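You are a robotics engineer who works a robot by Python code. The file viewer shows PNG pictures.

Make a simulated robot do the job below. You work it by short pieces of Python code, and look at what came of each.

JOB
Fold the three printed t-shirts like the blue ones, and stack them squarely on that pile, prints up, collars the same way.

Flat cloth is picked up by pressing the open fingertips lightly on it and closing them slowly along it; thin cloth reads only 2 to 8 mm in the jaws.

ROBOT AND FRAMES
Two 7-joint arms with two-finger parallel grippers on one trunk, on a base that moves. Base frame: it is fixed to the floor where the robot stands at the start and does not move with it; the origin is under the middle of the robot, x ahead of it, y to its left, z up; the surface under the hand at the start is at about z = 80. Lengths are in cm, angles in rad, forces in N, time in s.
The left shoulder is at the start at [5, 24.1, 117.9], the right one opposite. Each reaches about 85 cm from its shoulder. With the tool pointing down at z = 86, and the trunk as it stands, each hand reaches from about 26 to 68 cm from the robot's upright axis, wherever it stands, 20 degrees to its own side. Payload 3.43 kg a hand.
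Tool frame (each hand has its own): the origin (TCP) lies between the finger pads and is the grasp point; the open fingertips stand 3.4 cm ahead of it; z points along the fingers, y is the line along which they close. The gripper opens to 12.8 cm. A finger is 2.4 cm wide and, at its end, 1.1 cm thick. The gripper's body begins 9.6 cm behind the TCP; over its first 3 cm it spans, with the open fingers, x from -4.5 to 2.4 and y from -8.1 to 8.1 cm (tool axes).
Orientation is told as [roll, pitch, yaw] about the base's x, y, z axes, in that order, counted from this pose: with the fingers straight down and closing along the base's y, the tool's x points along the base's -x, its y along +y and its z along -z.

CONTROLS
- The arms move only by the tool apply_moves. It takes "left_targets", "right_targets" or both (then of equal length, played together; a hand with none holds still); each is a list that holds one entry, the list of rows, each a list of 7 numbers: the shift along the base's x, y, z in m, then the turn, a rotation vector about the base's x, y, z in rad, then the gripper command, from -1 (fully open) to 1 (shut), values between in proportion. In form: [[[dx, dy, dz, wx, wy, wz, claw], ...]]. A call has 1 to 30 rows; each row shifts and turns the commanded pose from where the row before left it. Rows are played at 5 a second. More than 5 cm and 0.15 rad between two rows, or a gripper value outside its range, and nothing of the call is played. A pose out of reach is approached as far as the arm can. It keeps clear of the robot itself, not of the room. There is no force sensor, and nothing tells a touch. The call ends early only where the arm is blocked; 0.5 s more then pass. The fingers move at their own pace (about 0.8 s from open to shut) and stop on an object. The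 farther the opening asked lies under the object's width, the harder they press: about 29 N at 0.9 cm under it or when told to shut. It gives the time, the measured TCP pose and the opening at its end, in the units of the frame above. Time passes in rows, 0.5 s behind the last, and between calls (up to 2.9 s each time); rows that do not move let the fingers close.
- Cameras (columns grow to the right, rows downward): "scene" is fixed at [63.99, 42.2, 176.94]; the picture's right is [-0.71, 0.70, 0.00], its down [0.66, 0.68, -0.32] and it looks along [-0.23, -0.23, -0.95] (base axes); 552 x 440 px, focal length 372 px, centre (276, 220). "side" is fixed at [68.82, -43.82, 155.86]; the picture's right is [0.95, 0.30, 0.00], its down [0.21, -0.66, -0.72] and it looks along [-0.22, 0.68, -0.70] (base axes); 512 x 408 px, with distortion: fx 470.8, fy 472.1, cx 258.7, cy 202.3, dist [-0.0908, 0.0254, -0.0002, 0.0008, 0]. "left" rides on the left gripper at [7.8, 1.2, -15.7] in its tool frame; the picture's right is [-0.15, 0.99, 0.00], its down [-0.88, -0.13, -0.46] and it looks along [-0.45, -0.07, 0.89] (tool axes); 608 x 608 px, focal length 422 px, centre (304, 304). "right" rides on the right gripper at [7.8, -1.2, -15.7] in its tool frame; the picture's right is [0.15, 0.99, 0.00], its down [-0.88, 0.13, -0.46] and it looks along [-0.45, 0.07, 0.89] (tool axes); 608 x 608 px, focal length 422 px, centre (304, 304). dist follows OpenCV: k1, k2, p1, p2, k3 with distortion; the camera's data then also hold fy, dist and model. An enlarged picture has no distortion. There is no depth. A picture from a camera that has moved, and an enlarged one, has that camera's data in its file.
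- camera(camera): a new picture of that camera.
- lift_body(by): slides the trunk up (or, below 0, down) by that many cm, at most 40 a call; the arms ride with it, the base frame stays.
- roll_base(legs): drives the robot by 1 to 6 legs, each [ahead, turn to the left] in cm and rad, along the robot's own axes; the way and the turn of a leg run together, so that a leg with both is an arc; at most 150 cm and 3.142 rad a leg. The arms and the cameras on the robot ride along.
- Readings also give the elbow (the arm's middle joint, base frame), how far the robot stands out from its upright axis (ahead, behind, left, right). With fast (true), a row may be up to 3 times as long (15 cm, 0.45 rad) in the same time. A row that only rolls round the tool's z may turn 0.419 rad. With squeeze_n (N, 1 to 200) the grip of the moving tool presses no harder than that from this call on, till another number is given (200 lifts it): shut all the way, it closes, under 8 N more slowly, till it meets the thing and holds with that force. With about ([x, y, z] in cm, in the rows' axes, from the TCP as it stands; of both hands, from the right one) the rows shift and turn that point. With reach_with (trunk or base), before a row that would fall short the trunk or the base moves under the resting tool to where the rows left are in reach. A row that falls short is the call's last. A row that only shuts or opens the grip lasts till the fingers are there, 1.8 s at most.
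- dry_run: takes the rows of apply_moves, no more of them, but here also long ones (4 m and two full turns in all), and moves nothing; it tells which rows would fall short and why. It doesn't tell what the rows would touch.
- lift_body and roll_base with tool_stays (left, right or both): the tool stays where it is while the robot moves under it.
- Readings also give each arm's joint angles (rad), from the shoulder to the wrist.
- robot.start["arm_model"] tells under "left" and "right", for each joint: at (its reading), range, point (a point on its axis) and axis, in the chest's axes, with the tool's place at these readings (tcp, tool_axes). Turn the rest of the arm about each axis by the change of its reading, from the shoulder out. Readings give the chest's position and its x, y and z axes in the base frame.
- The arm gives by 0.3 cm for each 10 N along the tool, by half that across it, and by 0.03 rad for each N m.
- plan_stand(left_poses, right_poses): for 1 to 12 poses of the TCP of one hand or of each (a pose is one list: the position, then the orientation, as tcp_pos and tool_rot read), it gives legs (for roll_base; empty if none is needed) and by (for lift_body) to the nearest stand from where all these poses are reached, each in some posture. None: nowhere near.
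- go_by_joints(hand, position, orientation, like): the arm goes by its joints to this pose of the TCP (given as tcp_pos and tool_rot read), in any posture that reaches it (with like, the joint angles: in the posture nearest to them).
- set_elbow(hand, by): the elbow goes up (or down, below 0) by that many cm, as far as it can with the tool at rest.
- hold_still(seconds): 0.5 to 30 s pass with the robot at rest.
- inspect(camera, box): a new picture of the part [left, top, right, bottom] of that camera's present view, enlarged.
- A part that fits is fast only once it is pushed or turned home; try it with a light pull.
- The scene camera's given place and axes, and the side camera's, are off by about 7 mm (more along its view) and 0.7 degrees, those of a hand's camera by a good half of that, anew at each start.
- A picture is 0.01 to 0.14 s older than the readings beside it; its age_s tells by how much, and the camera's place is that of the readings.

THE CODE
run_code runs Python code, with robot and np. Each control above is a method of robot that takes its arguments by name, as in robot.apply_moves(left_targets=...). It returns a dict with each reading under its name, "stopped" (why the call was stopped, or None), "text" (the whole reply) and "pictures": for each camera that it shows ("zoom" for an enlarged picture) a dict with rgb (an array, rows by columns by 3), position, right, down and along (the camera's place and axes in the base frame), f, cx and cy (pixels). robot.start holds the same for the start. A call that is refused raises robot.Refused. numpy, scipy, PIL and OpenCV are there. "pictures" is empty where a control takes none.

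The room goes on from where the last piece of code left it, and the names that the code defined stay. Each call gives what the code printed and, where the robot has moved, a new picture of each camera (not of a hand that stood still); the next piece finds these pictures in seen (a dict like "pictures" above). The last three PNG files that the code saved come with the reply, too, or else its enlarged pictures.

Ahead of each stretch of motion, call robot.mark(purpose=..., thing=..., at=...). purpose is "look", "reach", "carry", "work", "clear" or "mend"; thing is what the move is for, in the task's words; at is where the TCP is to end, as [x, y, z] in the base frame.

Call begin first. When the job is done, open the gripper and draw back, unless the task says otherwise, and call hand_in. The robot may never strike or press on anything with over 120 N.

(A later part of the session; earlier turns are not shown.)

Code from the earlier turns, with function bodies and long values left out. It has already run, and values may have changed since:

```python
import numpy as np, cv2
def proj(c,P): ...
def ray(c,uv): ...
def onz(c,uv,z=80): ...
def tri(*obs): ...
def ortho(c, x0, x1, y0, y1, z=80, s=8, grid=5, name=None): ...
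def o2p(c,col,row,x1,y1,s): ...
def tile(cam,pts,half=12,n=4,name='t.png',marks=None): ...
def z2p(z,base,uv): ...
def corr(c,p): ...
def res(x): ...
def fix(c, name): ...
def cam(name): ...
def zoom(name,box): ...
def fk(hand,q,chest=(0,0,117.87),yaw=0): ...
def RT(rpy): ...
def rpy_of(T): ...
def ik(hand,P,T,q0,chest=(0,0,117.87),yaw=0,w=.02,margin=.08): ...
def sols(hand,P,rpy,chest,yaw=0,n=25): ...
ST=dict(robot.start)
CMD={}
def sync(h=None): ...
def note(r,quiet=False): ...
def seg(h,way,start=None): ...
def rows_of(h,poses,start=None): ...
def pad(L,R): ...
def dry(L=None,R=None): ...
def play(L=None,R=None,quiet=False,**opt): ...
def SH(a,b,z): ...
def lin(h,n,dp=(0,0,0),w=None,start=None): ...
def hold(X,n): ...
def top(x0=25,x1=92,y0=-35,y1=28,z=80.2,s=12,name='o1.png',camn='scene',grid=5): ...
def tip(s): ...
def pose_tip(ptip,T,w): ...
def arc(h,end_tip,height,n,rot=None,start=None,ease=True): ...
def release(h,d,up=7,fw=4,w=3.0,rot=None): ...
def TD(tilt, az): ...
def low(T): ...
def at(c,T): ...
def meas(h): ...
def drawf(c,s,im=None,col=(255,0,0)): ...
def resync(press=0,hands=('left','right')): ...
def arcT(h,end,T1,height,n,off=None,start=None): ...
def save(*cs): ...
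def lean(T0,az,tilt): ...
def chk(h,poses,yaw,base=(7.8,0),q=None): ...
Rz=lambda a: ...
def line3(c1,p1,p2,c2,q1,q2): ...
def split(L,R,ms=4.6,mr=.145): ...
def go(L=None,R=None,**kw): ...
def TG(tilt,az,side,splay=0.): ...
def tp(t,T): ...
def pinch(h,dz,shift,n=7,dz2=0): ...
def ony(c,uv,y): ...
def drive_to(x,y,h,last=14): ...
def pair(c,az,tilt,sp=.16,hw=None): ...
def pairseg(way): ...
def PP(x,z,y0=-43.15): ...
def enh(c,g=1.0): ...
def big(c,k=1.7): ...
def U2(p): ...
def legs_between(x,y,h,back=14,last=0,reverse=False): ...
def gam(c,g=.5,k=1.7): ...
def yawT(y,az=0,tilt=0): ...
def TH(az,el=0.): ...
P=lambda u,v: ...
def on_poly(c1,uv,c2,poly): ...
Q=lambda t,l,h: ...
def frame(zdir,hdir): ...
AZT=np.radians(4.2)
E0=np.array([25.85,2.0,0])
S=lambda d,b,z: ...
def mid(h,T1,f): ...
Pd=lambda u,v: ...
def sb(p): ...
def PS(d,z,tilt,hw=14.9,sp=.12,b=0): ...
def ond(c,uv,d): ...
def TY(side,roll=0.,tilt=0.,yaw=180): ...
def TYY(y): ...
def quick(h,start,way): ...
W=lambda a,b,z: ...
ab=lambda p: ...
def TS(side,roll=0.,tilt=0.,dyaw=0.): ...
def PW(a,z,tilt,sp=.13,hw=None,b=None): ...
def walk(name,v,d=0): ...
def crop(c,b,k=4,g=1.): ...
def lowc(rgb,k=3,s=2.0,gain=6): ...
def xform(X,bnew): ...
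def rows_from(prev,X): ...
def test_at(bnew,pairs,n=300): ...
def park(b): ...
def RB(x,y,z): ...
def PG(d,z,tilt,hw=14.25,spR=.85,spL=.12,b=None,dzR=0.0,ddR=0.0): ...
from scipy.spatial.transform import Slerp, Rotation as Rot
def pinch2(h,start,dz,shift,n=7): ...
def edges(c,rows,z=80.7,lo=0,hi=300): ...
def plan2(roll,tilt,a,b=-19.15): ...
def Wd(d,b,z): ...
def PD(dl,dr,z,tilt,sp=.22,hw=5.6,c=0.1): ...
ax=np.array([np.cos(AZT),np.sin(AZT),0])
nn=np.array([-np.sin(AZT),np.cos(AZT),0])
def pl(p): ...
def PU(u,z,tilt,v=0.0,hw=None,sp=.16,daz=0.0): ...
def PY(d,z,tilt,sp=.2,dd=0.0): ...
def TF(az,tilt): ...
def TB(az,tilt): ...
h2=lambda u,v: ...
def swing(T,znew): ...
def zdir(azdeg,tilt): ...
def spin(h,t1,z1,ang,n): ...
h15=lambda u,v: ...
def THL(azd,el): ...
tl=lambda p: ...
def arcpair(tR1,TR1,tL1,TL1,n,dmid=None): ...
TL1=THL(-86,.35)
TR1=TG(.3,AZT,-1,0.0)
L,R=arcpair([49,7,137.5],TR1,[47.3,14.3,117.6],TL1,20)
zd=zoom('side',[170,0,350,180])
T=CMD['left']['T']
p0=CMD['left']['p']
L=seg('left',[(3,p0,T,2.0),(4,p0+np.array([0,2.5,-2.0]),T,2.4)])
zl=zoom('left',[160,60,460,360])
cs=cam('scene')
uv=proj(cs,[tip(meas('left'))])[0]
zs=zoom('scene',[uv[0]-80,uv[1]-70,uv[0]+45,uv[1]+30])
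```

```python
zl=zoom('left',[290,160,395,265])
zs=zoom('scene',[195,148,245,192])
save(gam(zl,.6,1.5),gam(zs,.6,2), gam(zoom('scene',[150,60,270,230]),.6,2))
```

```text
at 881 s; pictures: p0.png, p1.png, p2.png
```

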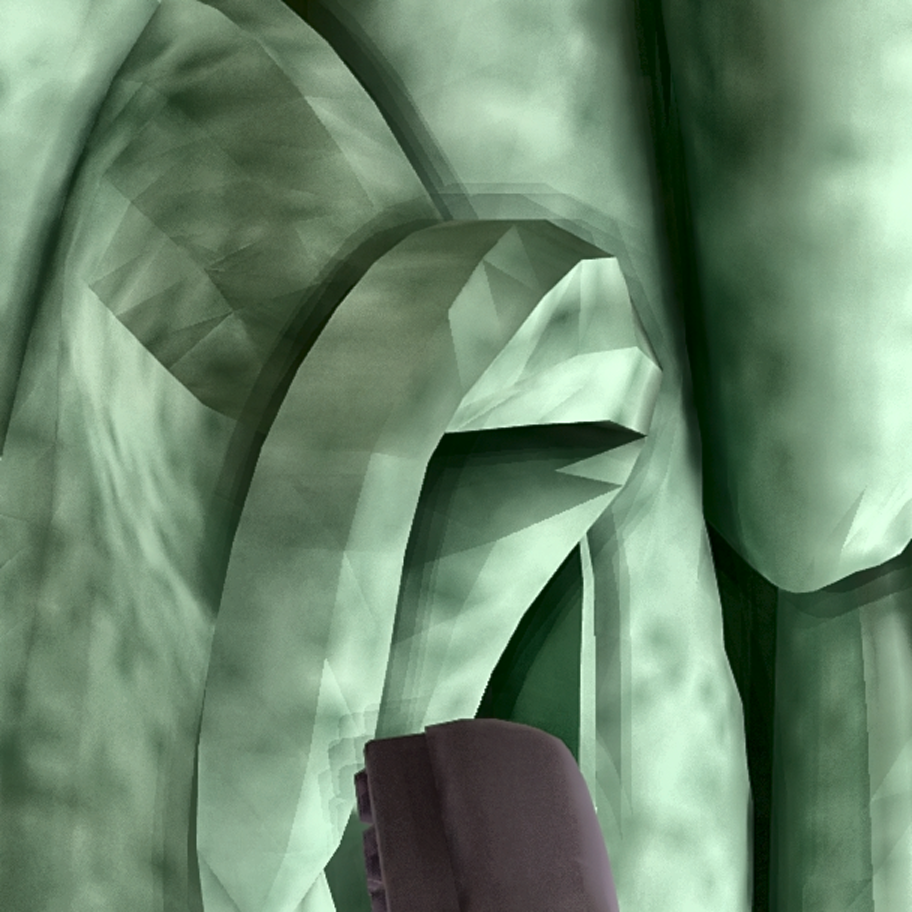

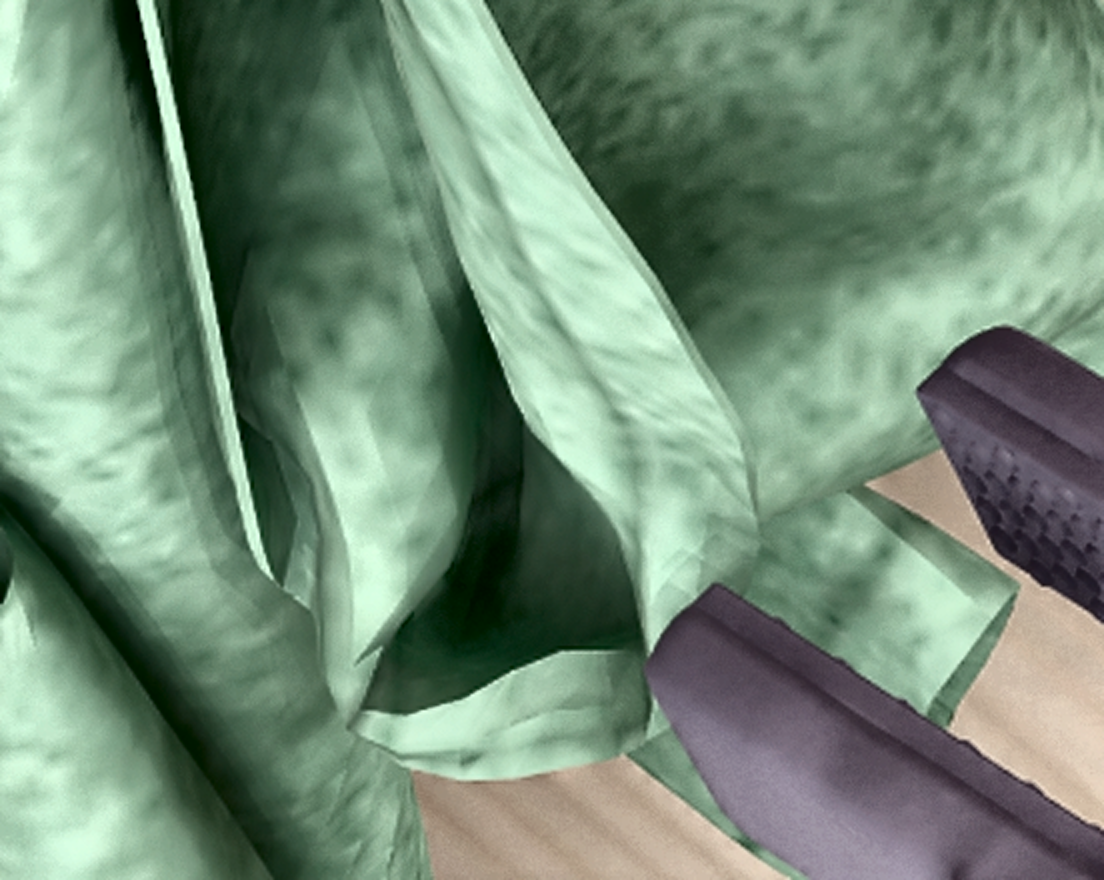

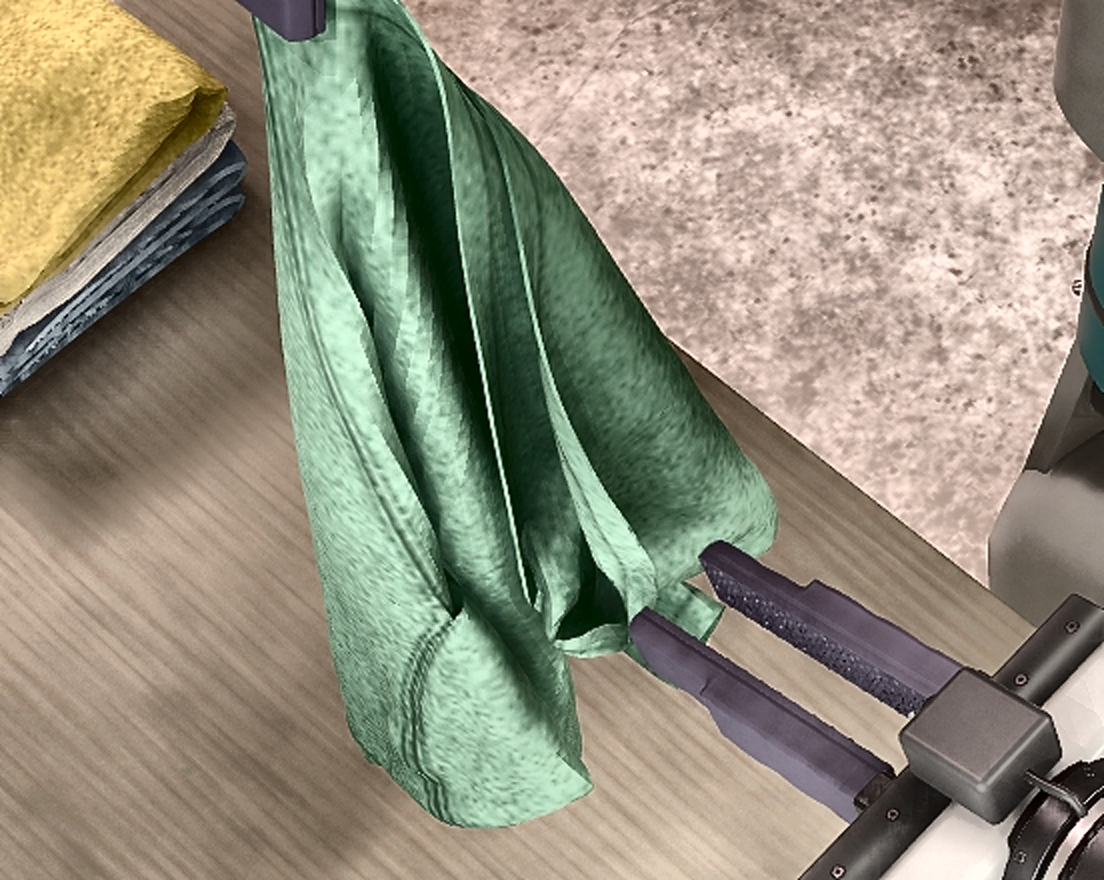

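```python
for nm,a,b in [('kink',(655,375),(352,730)),('kink2',(642,435),(360,712)),('cuff top',(440,435),(600,650)),('cuff edge low',(530,220),(450,778)),('cuff edge low2',(610,258),(400,760)),('front low',(585,540),(283,585)),('back edge',(200,850),(757,520)),('inner bulge',(560,472),(360,662))]:
    p,e=tri((zl,h15(*a)),(zs,h2(*b))); print(nm,p.round(2),e)
polyS=[h2(*p) for p in [(145,0),(190,210),(232,410),(262,560),(283,590),(310,605),(320,670),(352,730)]]
for uv in [(590,800),(588,700),(587,600),(585,540)]:
    d,p,q=on_poly(zl,h15(*uv),zs,polyS); print('front',uv,round(d,1),p.round(2),(q*2).round())
polyS=[h2(*p) for p in [(490,0),(570,150),(660,280),(745,430),(758,520),(740,600),(660,735),(560,772),(450,778),(400,762),(352,730)]]
for uv in [(200,850),(205,700),(240,510),(300,360),(390,250),(450,220),(540,220),(610,258),(660,370)]:
    d,p,q=on_poly(zl,h15(*uv),zs,polyS); print('back',uv,round(d,1),p.round(2),(q*2).round())
print(tip(meas('left')),tip(meas('right')))
```

```text
kink [ 51.07  13.28 112.51] [0.05, 0.05]
kink2 [ 50.95  13.35 112.87] [0.07, 0.07]
cuff top [ 49.24  14.51 112.9 ] [0.25, 0.25]
cuff edge low [ 50.43  13.82 111.51] [0.16, 0.16]
cuff edge low2 [ 50.82  13.51 111.79] [0.04, 0.04]
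front low [ 50.71  12.11 113.39] [0.08, 0.08]
back edge [ 47.65  15.42 115.09] [0.05, 0.05]
inner bulge [ 50.54  12.99 112.98] [0.16, 0.16]
front (590, 800) 0.9 [ 50.52  11.61 115.14] [239. 445.]
front (588, 700) 0.6 [ 50.59  11.65 114.46] [247. 487.]
front (587, 600) 0.3 [ 50.66  11.68 113.79] [255. 525.]
front (585, 540) 0.9 [ 50.69  11.69 113.39] [260. 548.]
back (200, 850) 0.5 [ 47.69  15.49 115.07] [755. 532.]
back (205, 700) 0.3 [ 47.84  15.39 114.22] [745. 577.]
back (240, 510) 1.4 [ 48.19  15.23 113.16] [717. 638.]
back (300, 360) 0.2 [ 48.66  15.12 112.35] [681. 700.]
back (390, 250) 0.5 [ 49.29  14.86 111.76] [619. 750.]
back (450, 220) 0.5 [ 49.69  14.63 111.6 ] [573. 767.]
back (540, 220) 0.2 [ 50.28  14.19 111.61] [495. 776.]
back (610, 258) 0.2 [ 50.72  13.87 111.85] [435. 773.]
back (660, 370) 0.2 [ 50.9   14.14 112.59] [428. 771.]
[ 47.36  16.75 115.62] [ 48.93   7.15 137.67]
at 881 s; pictures: none, as the robot has not moved
```

```python
def TV(azd,el,roll=np.pi/2):
    return THL(azd,el)@Rot.from_rotvec([0,0,roll]).as_matrix()
T=TV(-102,.1); print(T.round(2))
t=np.array([50.2,13.9,112.4])-4.3*T[:,2]
L=seg('left',[(11,tp(t,T),T,3.0)])
print(t,dry(*split(L,None)))
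```

```text
[[ 0.98 -0.02 -0.21]
 [-0.21 -0.1  -0.97]
 [-0.    1.   -0.1 ]]
left n 22 max step 0.28 0.076
every row is in reach
[ 51.09  18.09 112.83] True
at 881 s; pictures: scene, side
```

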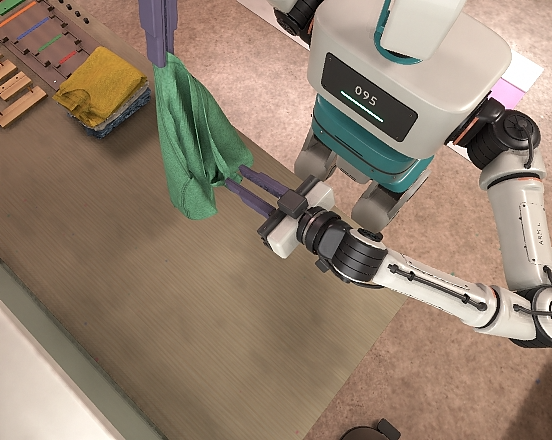

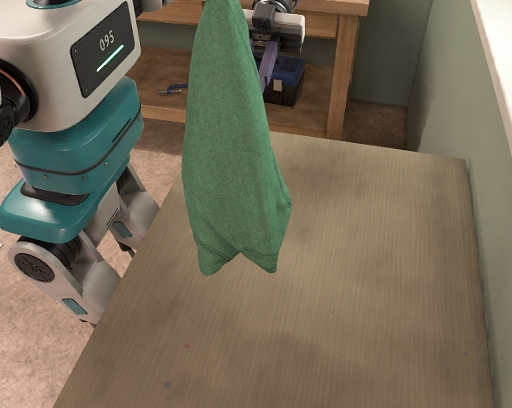

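```python
L=seg('left',[(12,tp(t,T),T,3.0)])
robot.mark(purpose='reach',thing='green t-shirt, hem corner',at=L[-1]['p'].round(1).tolist())
r=go(L,None)
zl0=zl
zl=zoom('left',[200,120,420,340]); zs=zoom('scene',[190,140,255,195])
save(gam(zl,.6,1.5),gam(zs,.6,2))
```

```text
left n 12 max step 0.51 0.139
every row is in reach
t 884.3 stop None base [4.91, 21.77, 0.066] chest [5.04, 21.7, 117.76]
  left [51.73, 21.43, 113.32] [1.468, 0.003, 2.937] open 3.48 | cmd [ 51.79  21.39 113.17] q [ 1.06  0.45 -0.83  1.46  2.31 -1.2  -2.67]
  right [47.93, 7.08, 140.92] [-0.299, 0.001, 1.645] open 0.25 | cmd [ 48.     6.93 140.75] q [ 2.66  0.38 -1.78  1.04  2.18 -2.01 -0.86]
at 884 s; pictures: scene, left, side, p0.png, p1.png
```

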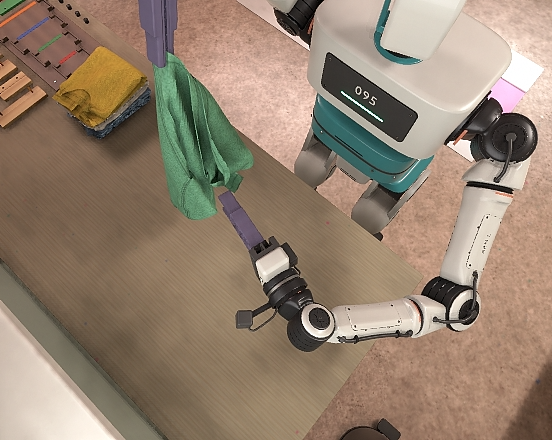

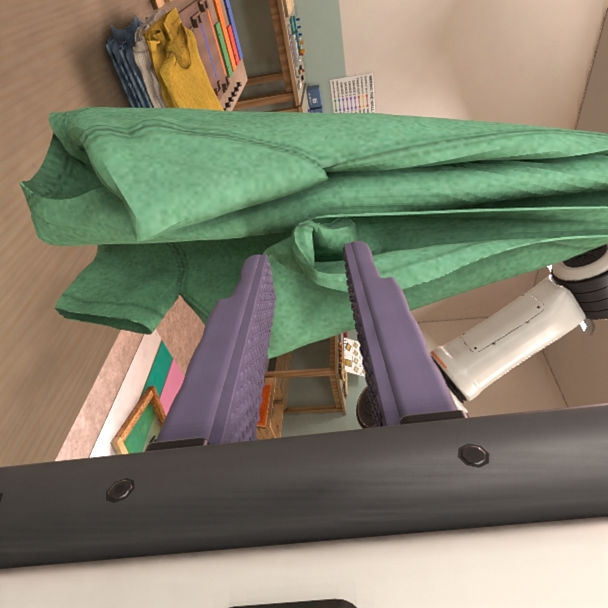

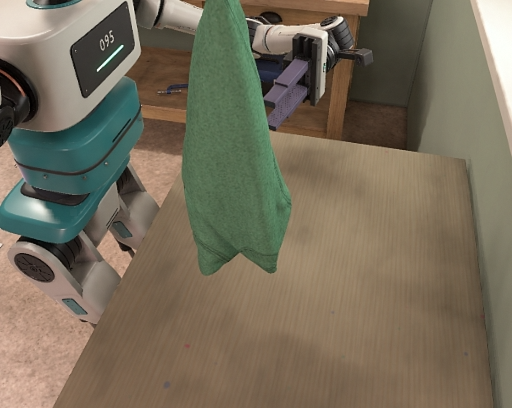

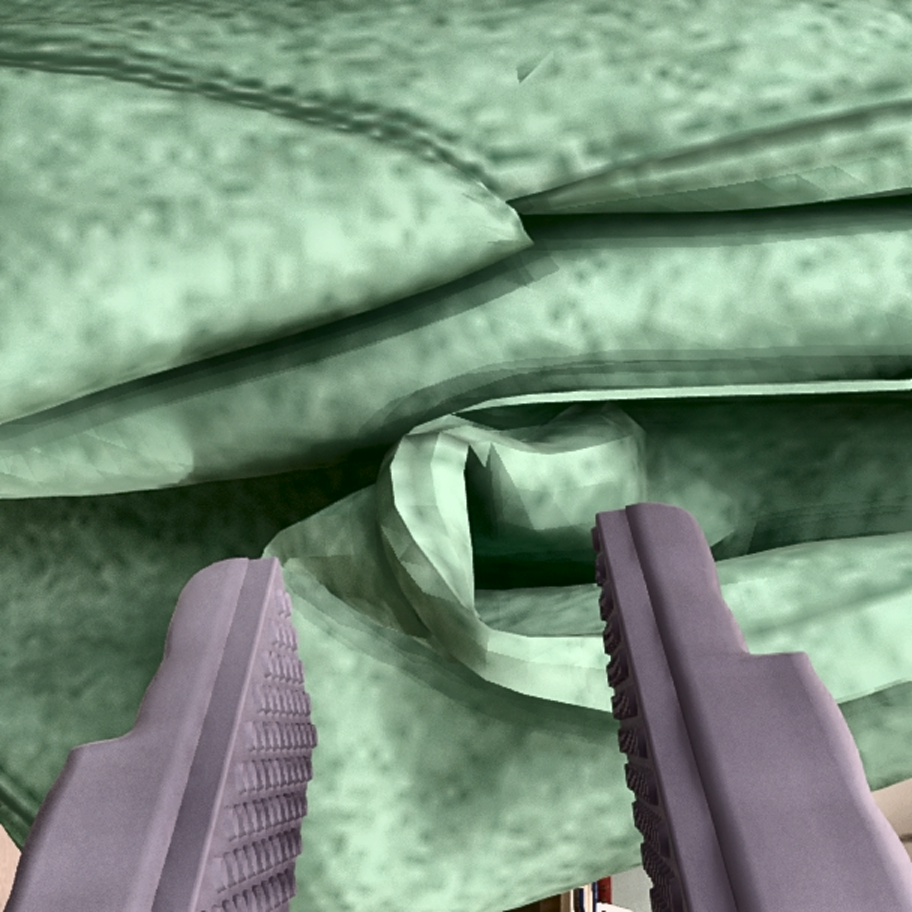

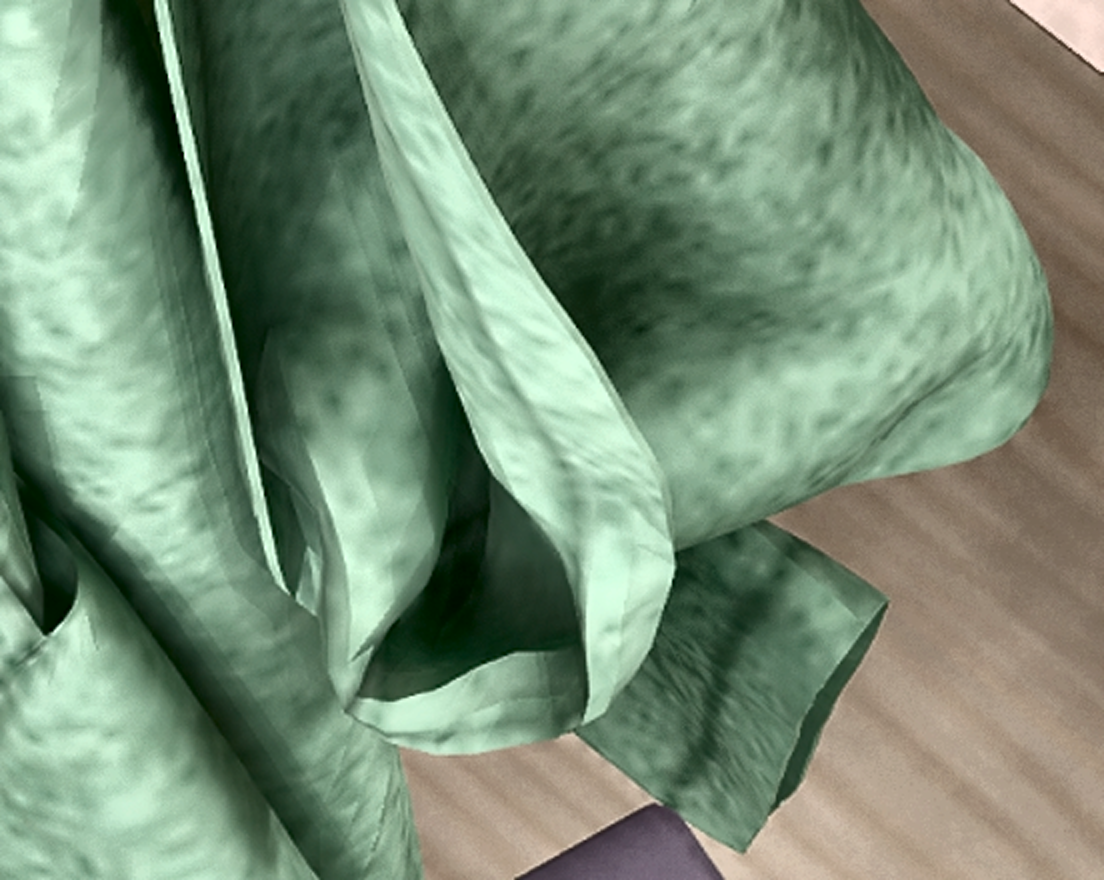

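```python
z1=zoom('left',[270,195,372,297])
save(gam(z1,.7,1.5), gam(zoom('left',[20,170,330,400]),.6,1.6))
for nm,a,b in [('kink',(440,425),(350,712)),('front low',(520,400),(283,590)),('bulge top',(635,425),(265,345))]:
    p,e=tri((zl,h15(*a)),(zs,h2(*b))); print(nm,p.round(2),e)
for nm,a,b in [('lip low',(380,490),(530,220)),('ridge',(475,600),(440,435)),('under apex',(265,555),(160,0)),('kink',(440,420),(660,370))]:
    p,e=tri((zl,h15(*a)),(zl0,h15(*b))); print(nm,p.round(2),e)
```

```text
kink [ 51.26  13.28 112.63] [0.11, 0.11]
front low [ 50.93  12.06 113.63] [0.04, 0.04]
bulge top [ 49.35  10.26 115.12] [0.04, 0.04]
lip low [ 50.37  13.06 111.52] [0.08, 0.08]
ridge [ 49.46  14.68 112.87] [0.03, 0.03]
under apex [ 48.35  11.13 109.28] [0.1, 0.1]
kink [ 51.15  12.69 112.5 ] [0.06, 0.06]
at 884 s; pictures: p0.png, p1.png
```

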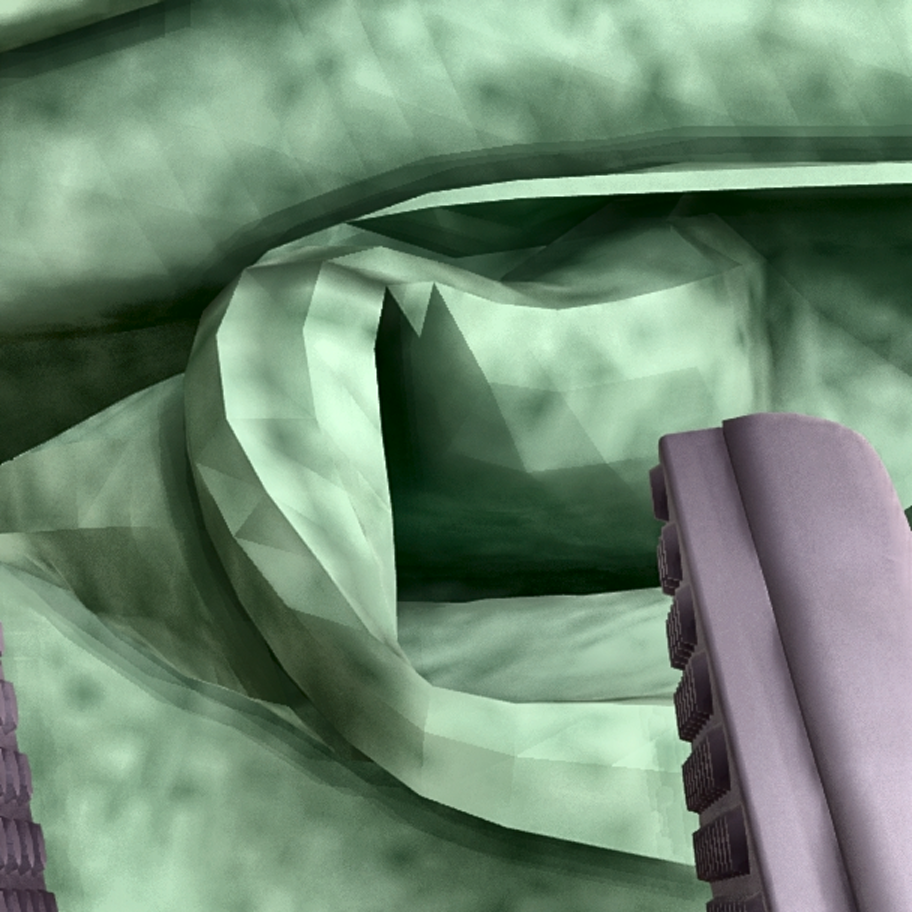

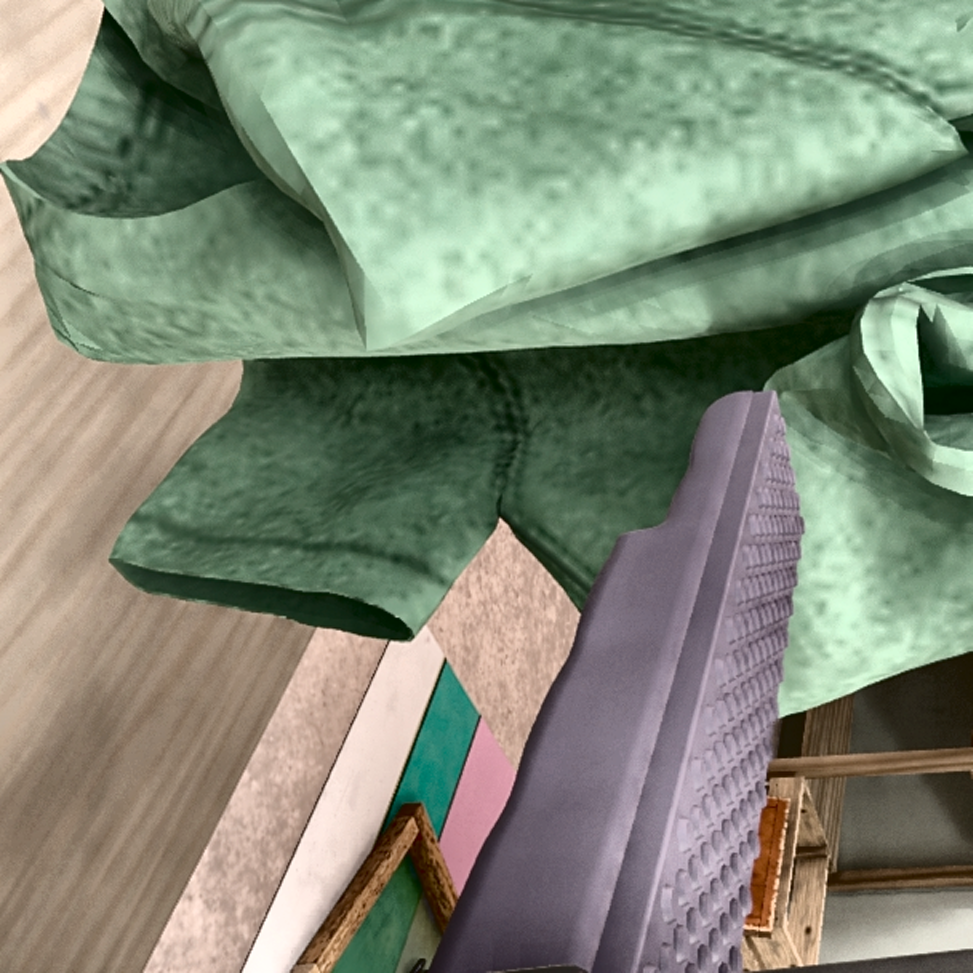

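```python
T=CMD['left']['T']; tt=np.array([50.45,12.25,112.15])
L=seg('left',[(3,tp(tt-3*T[:,2],T),T,3.0),(4,tp(tt,T),T,2.9)])
robot.mark(purpose='reach',thing='green t-shirt, hem corner',at=L[-1]['p'].round(1).tolist())
r=go(L,None)
zl=zoom('left',[220,150,400,330]); zs=zoom('scene',[190,140,255,195])
save(gam(zl,.6,1.5),gam(zs,.6,2))
```

```text
left n 7 max step 1.06 0.0
every row is in reach
t 886.1 stop None base [4.91, 21.77, 0.066] chest [5.04, 21.69, 117.78]
  left [51.15, 15.55, 112.53] [1.468, 0.003, 2.937] open 2.98 | cmd [ 51.15  15.56 112.49] q [ 1.07  0.34 -0.89  1.46  2.24 -1.1  -2.65]
  right [47.94, 7.07, 140.91] [-0.299, 0.001, 1.645] open 0.25 | cmd [ 48.     6.93 140.75] q [ 2.66  0.38 -1.78  1.04  2.18 -2.01 -0.86]
at 886 s; pictures: scene, left, side, p0.png, p1.png
```

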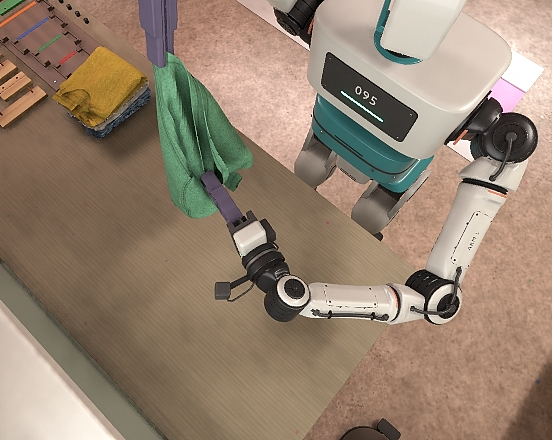

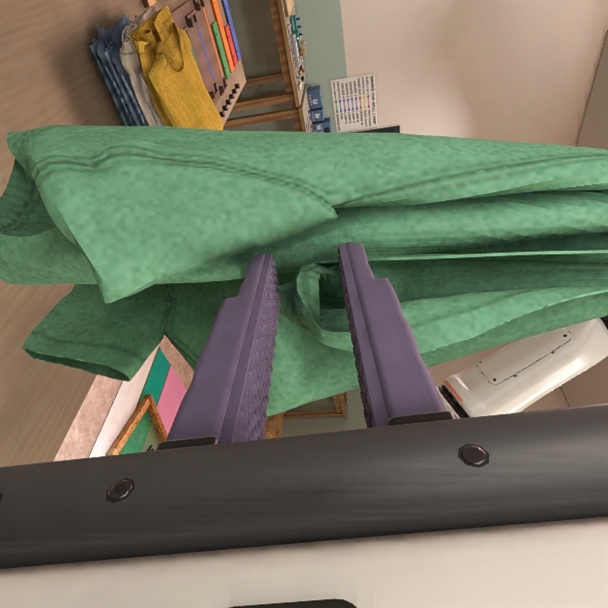

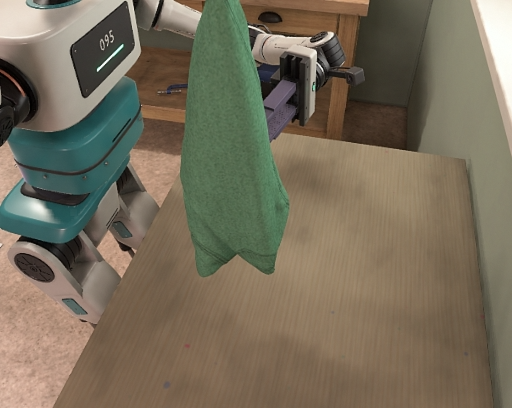

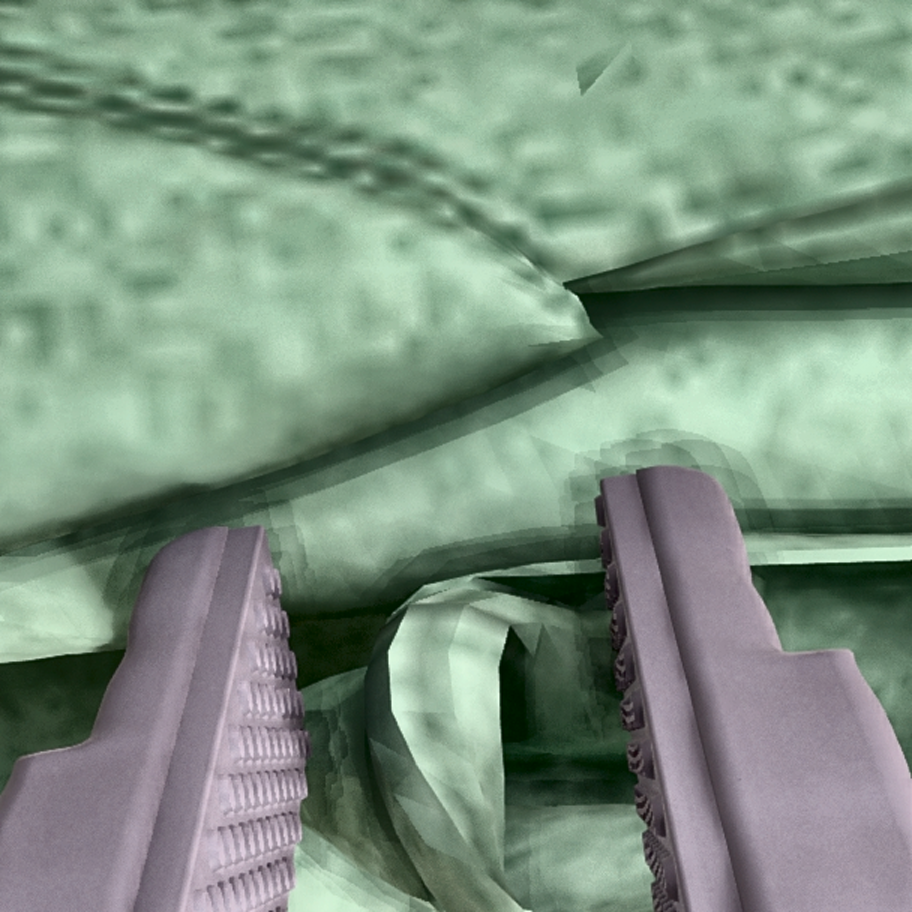

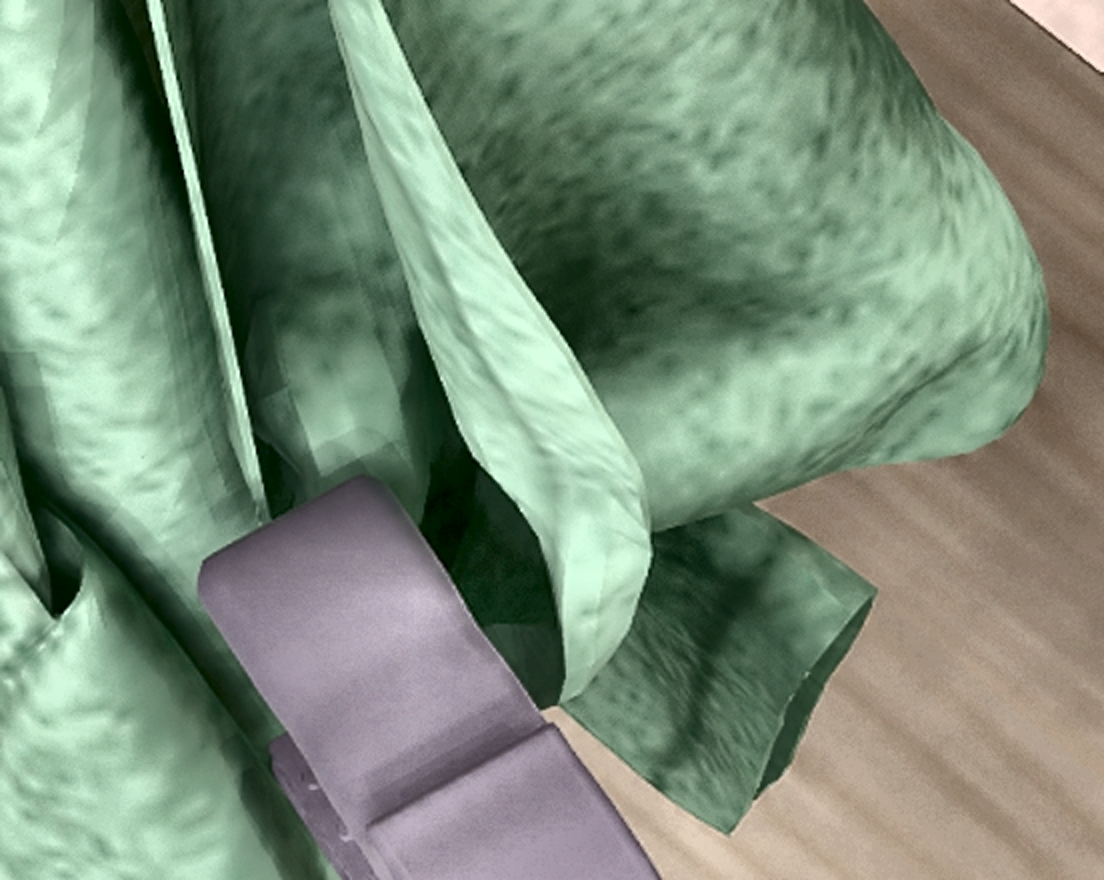

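```python
T=CMD['left']['T']; p0=CMD['left']['p']
L=hold(seg('left',[(5,p0+np.array([-.1,0,.05]),T,0)]),2)
r=go(L,None)
zl=zoom('left',[220,150,400,330]); zs=zoom('scene',[190,140,255,195])
save(gam(zl,.6,1.5),gam(zs,.6,2))
```

```text
left n 7 max step 0.02 0.0
every row is in reach
t 898.5 stop None base [4.91, 21.77, 0.066] chest [5.04, 21.7, 117.78]
  left [51.12, 15.46, 112.51] [1.466, -0.002, 2.939] open 0.27 | cmd [ 51.05  15.56 112.54] q [ 1.07  0.35 -0.89  1.46  2.24 -1.09 -2.64]
  right [47.93, 7.09, 140.92] [-0.299, 0.001, 1.645] open 0.25 | cmd [ 48.     6.93 140.75] q [ 2.66  0.38 -1.78  1.04  2.18 -2.01 -0.86]
at 899 s; pictures: scene, left, side, p0.png, p1.png
```

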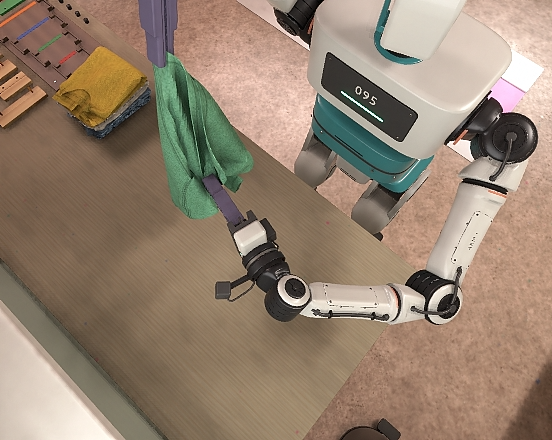

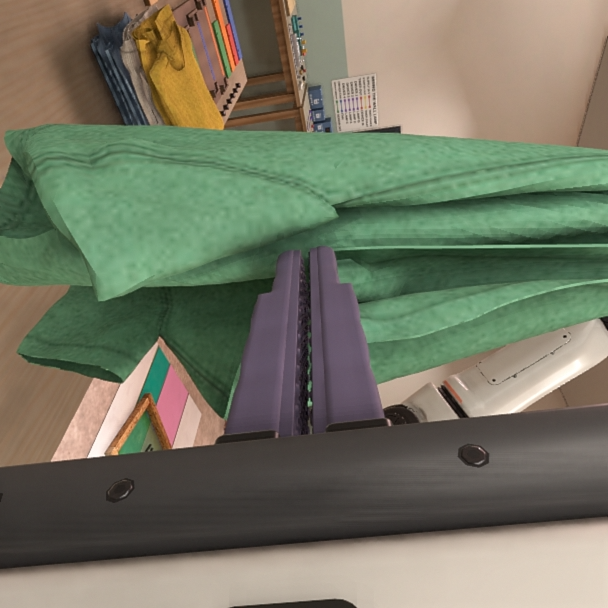

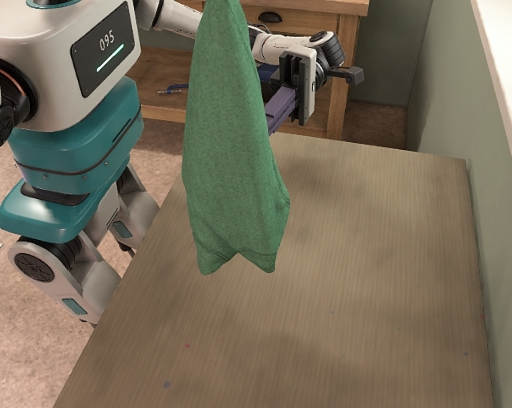

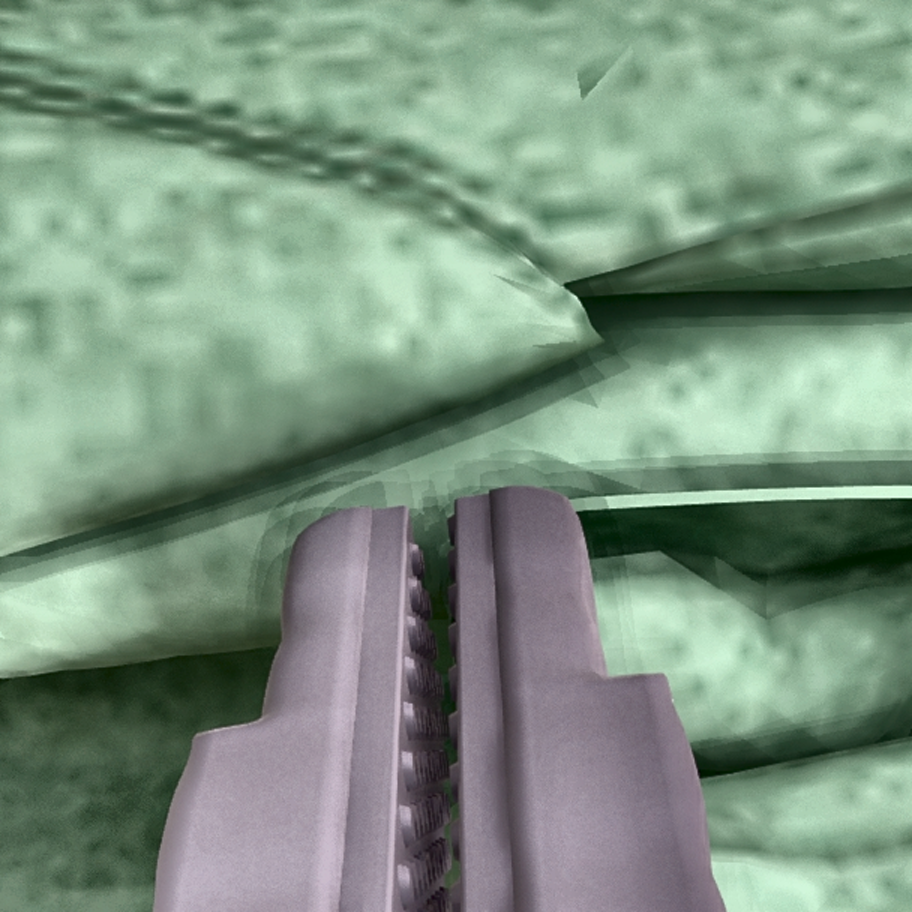

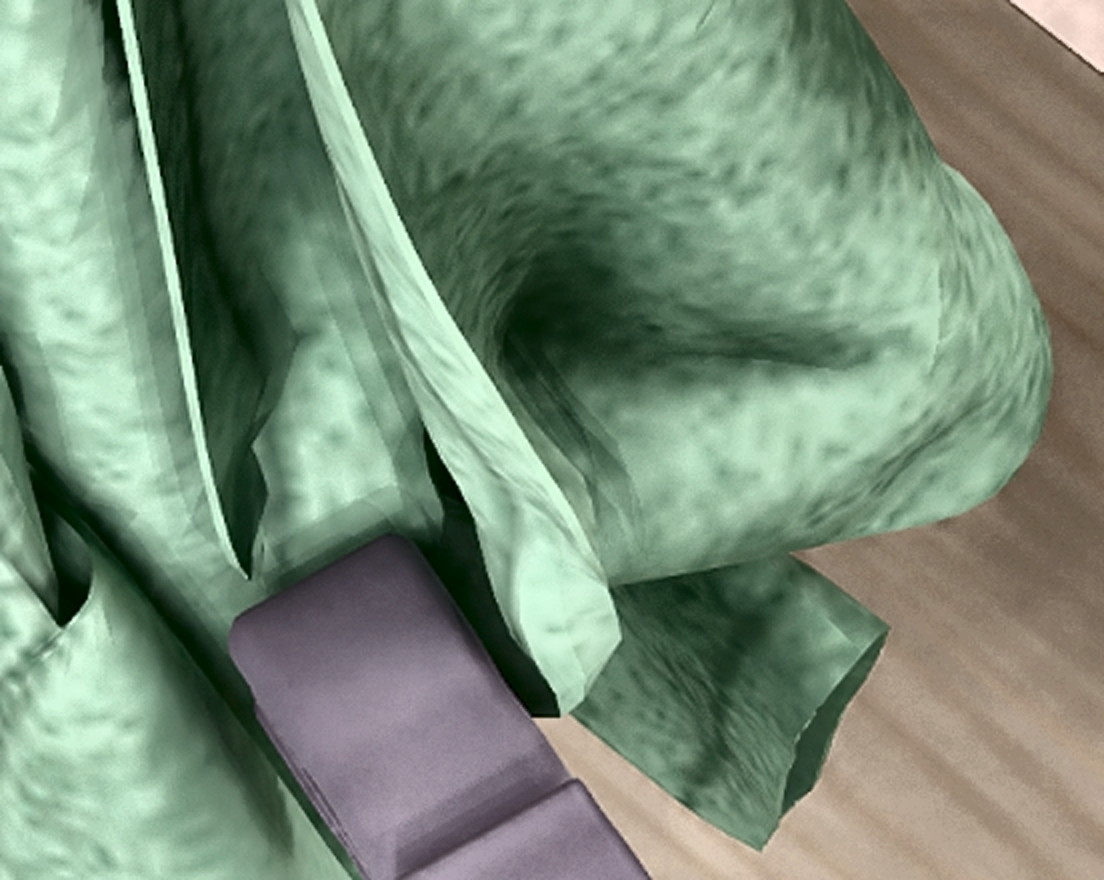

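```python
CMD['left']['w']=0
bx,by,bh=ST['robot x, y, heading']; BG=float((np.array([bx,by,0])-E0)@nn); print('BG',BG,E0,ax,nn)
pg=PG(14,132,.15,hw=13.0,spR=.12,spL=.12)
tL=pg[0][0]+3.4*pg[0][1][:,2]; tR=pg[1][0]+3.4*pg[1][1][:,2]; print(tL,tR)
L,R=arcpair(tR,pg[1][1],tL,pg[0][1],24)
print([round(float(np.linalg.norm(tip(a)-tip(b))),1) for a,b in zip(L,R)][::3])
print(dry(*split(L,R)))
```

```text
BG 21.250515062580142 [25.85  2.    0.  ] [1.   0.07 0.  ] [-0.07  1.    0.  ]
[ 37.3   37.18 132.  ] [ 39.21  11.25 132.  ]
[25.9, 25.9, 25.9, 25.9, 25.9, 26.0, 26.0, 26.0]
left n 24 max step 2.12 0.116
right n 24 max step 0.64 0.011
every row is in reach
True
at 899 s; pictures: scene, side
```

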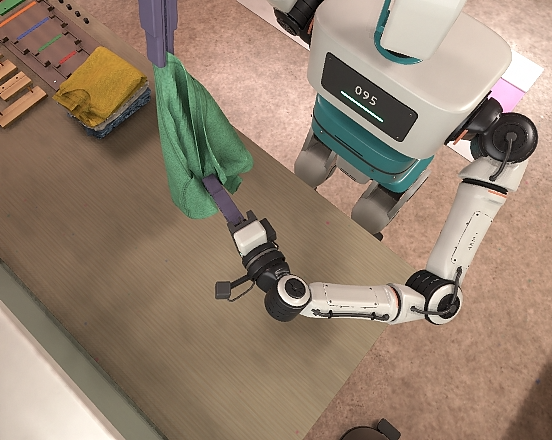

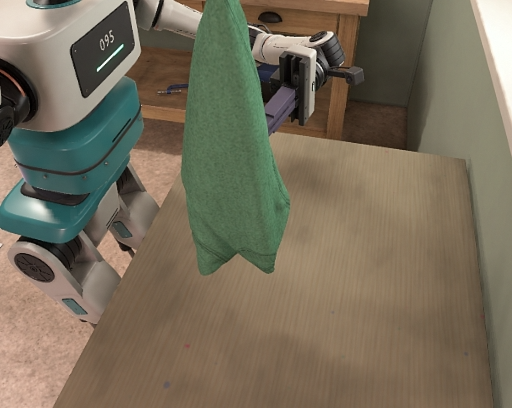

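```python
robot.mark(purpose='work',thing='green t-shirt, spread the hem',at=L[-1]['p'].round(1).tolist())
r=go(L,R)
zl=zoom('left',[150,60,470,380]); zr=zoom('right',[150,60,470,380])
cs=cam('scene'); uv=proj(cs,[tip(meas('left')),tip(meas('right'))]); print(uv)
zs=zoom('scene',[uv[:,0].min()-50,uv[:,1].min()-30,uv[:,0].max()+40,uv[:,1].max()+70])
save(gam(zl,.6,1.5),gam(zr,.6,1.5),gam(zs,.6,2))
```

```text
left n 24 max step 2.12 0.116
right n 24 max step 0.64 0.011
every row is in reach
t 904.3 stop None base [4.91, 21.77, 0.066] chest [4.97, 21.85, 117.68]
  left [36.75, 37.5, 135.52] [0.148, -0.113, -1.512] open 0.26 | cmd [ 36.77  37.55 135.34] q [ 2.53  0.54 -1.45  1.45  2.34 -2.02 -0.37]
  right [38.76, 10.85, 135.32] [-0.155, -0.122, 1.659] open 0.25 | cmd [ 38.73  10.81 135.34] q [ 2.71  0.54 -1.73  1.45  2.47 -1.9  -0.51]
[[386.06 174.78]
 [242.88  69.06]]
at 905 s; pictures: scene, right, left, side, p0.png, p1.png, p2.png
```

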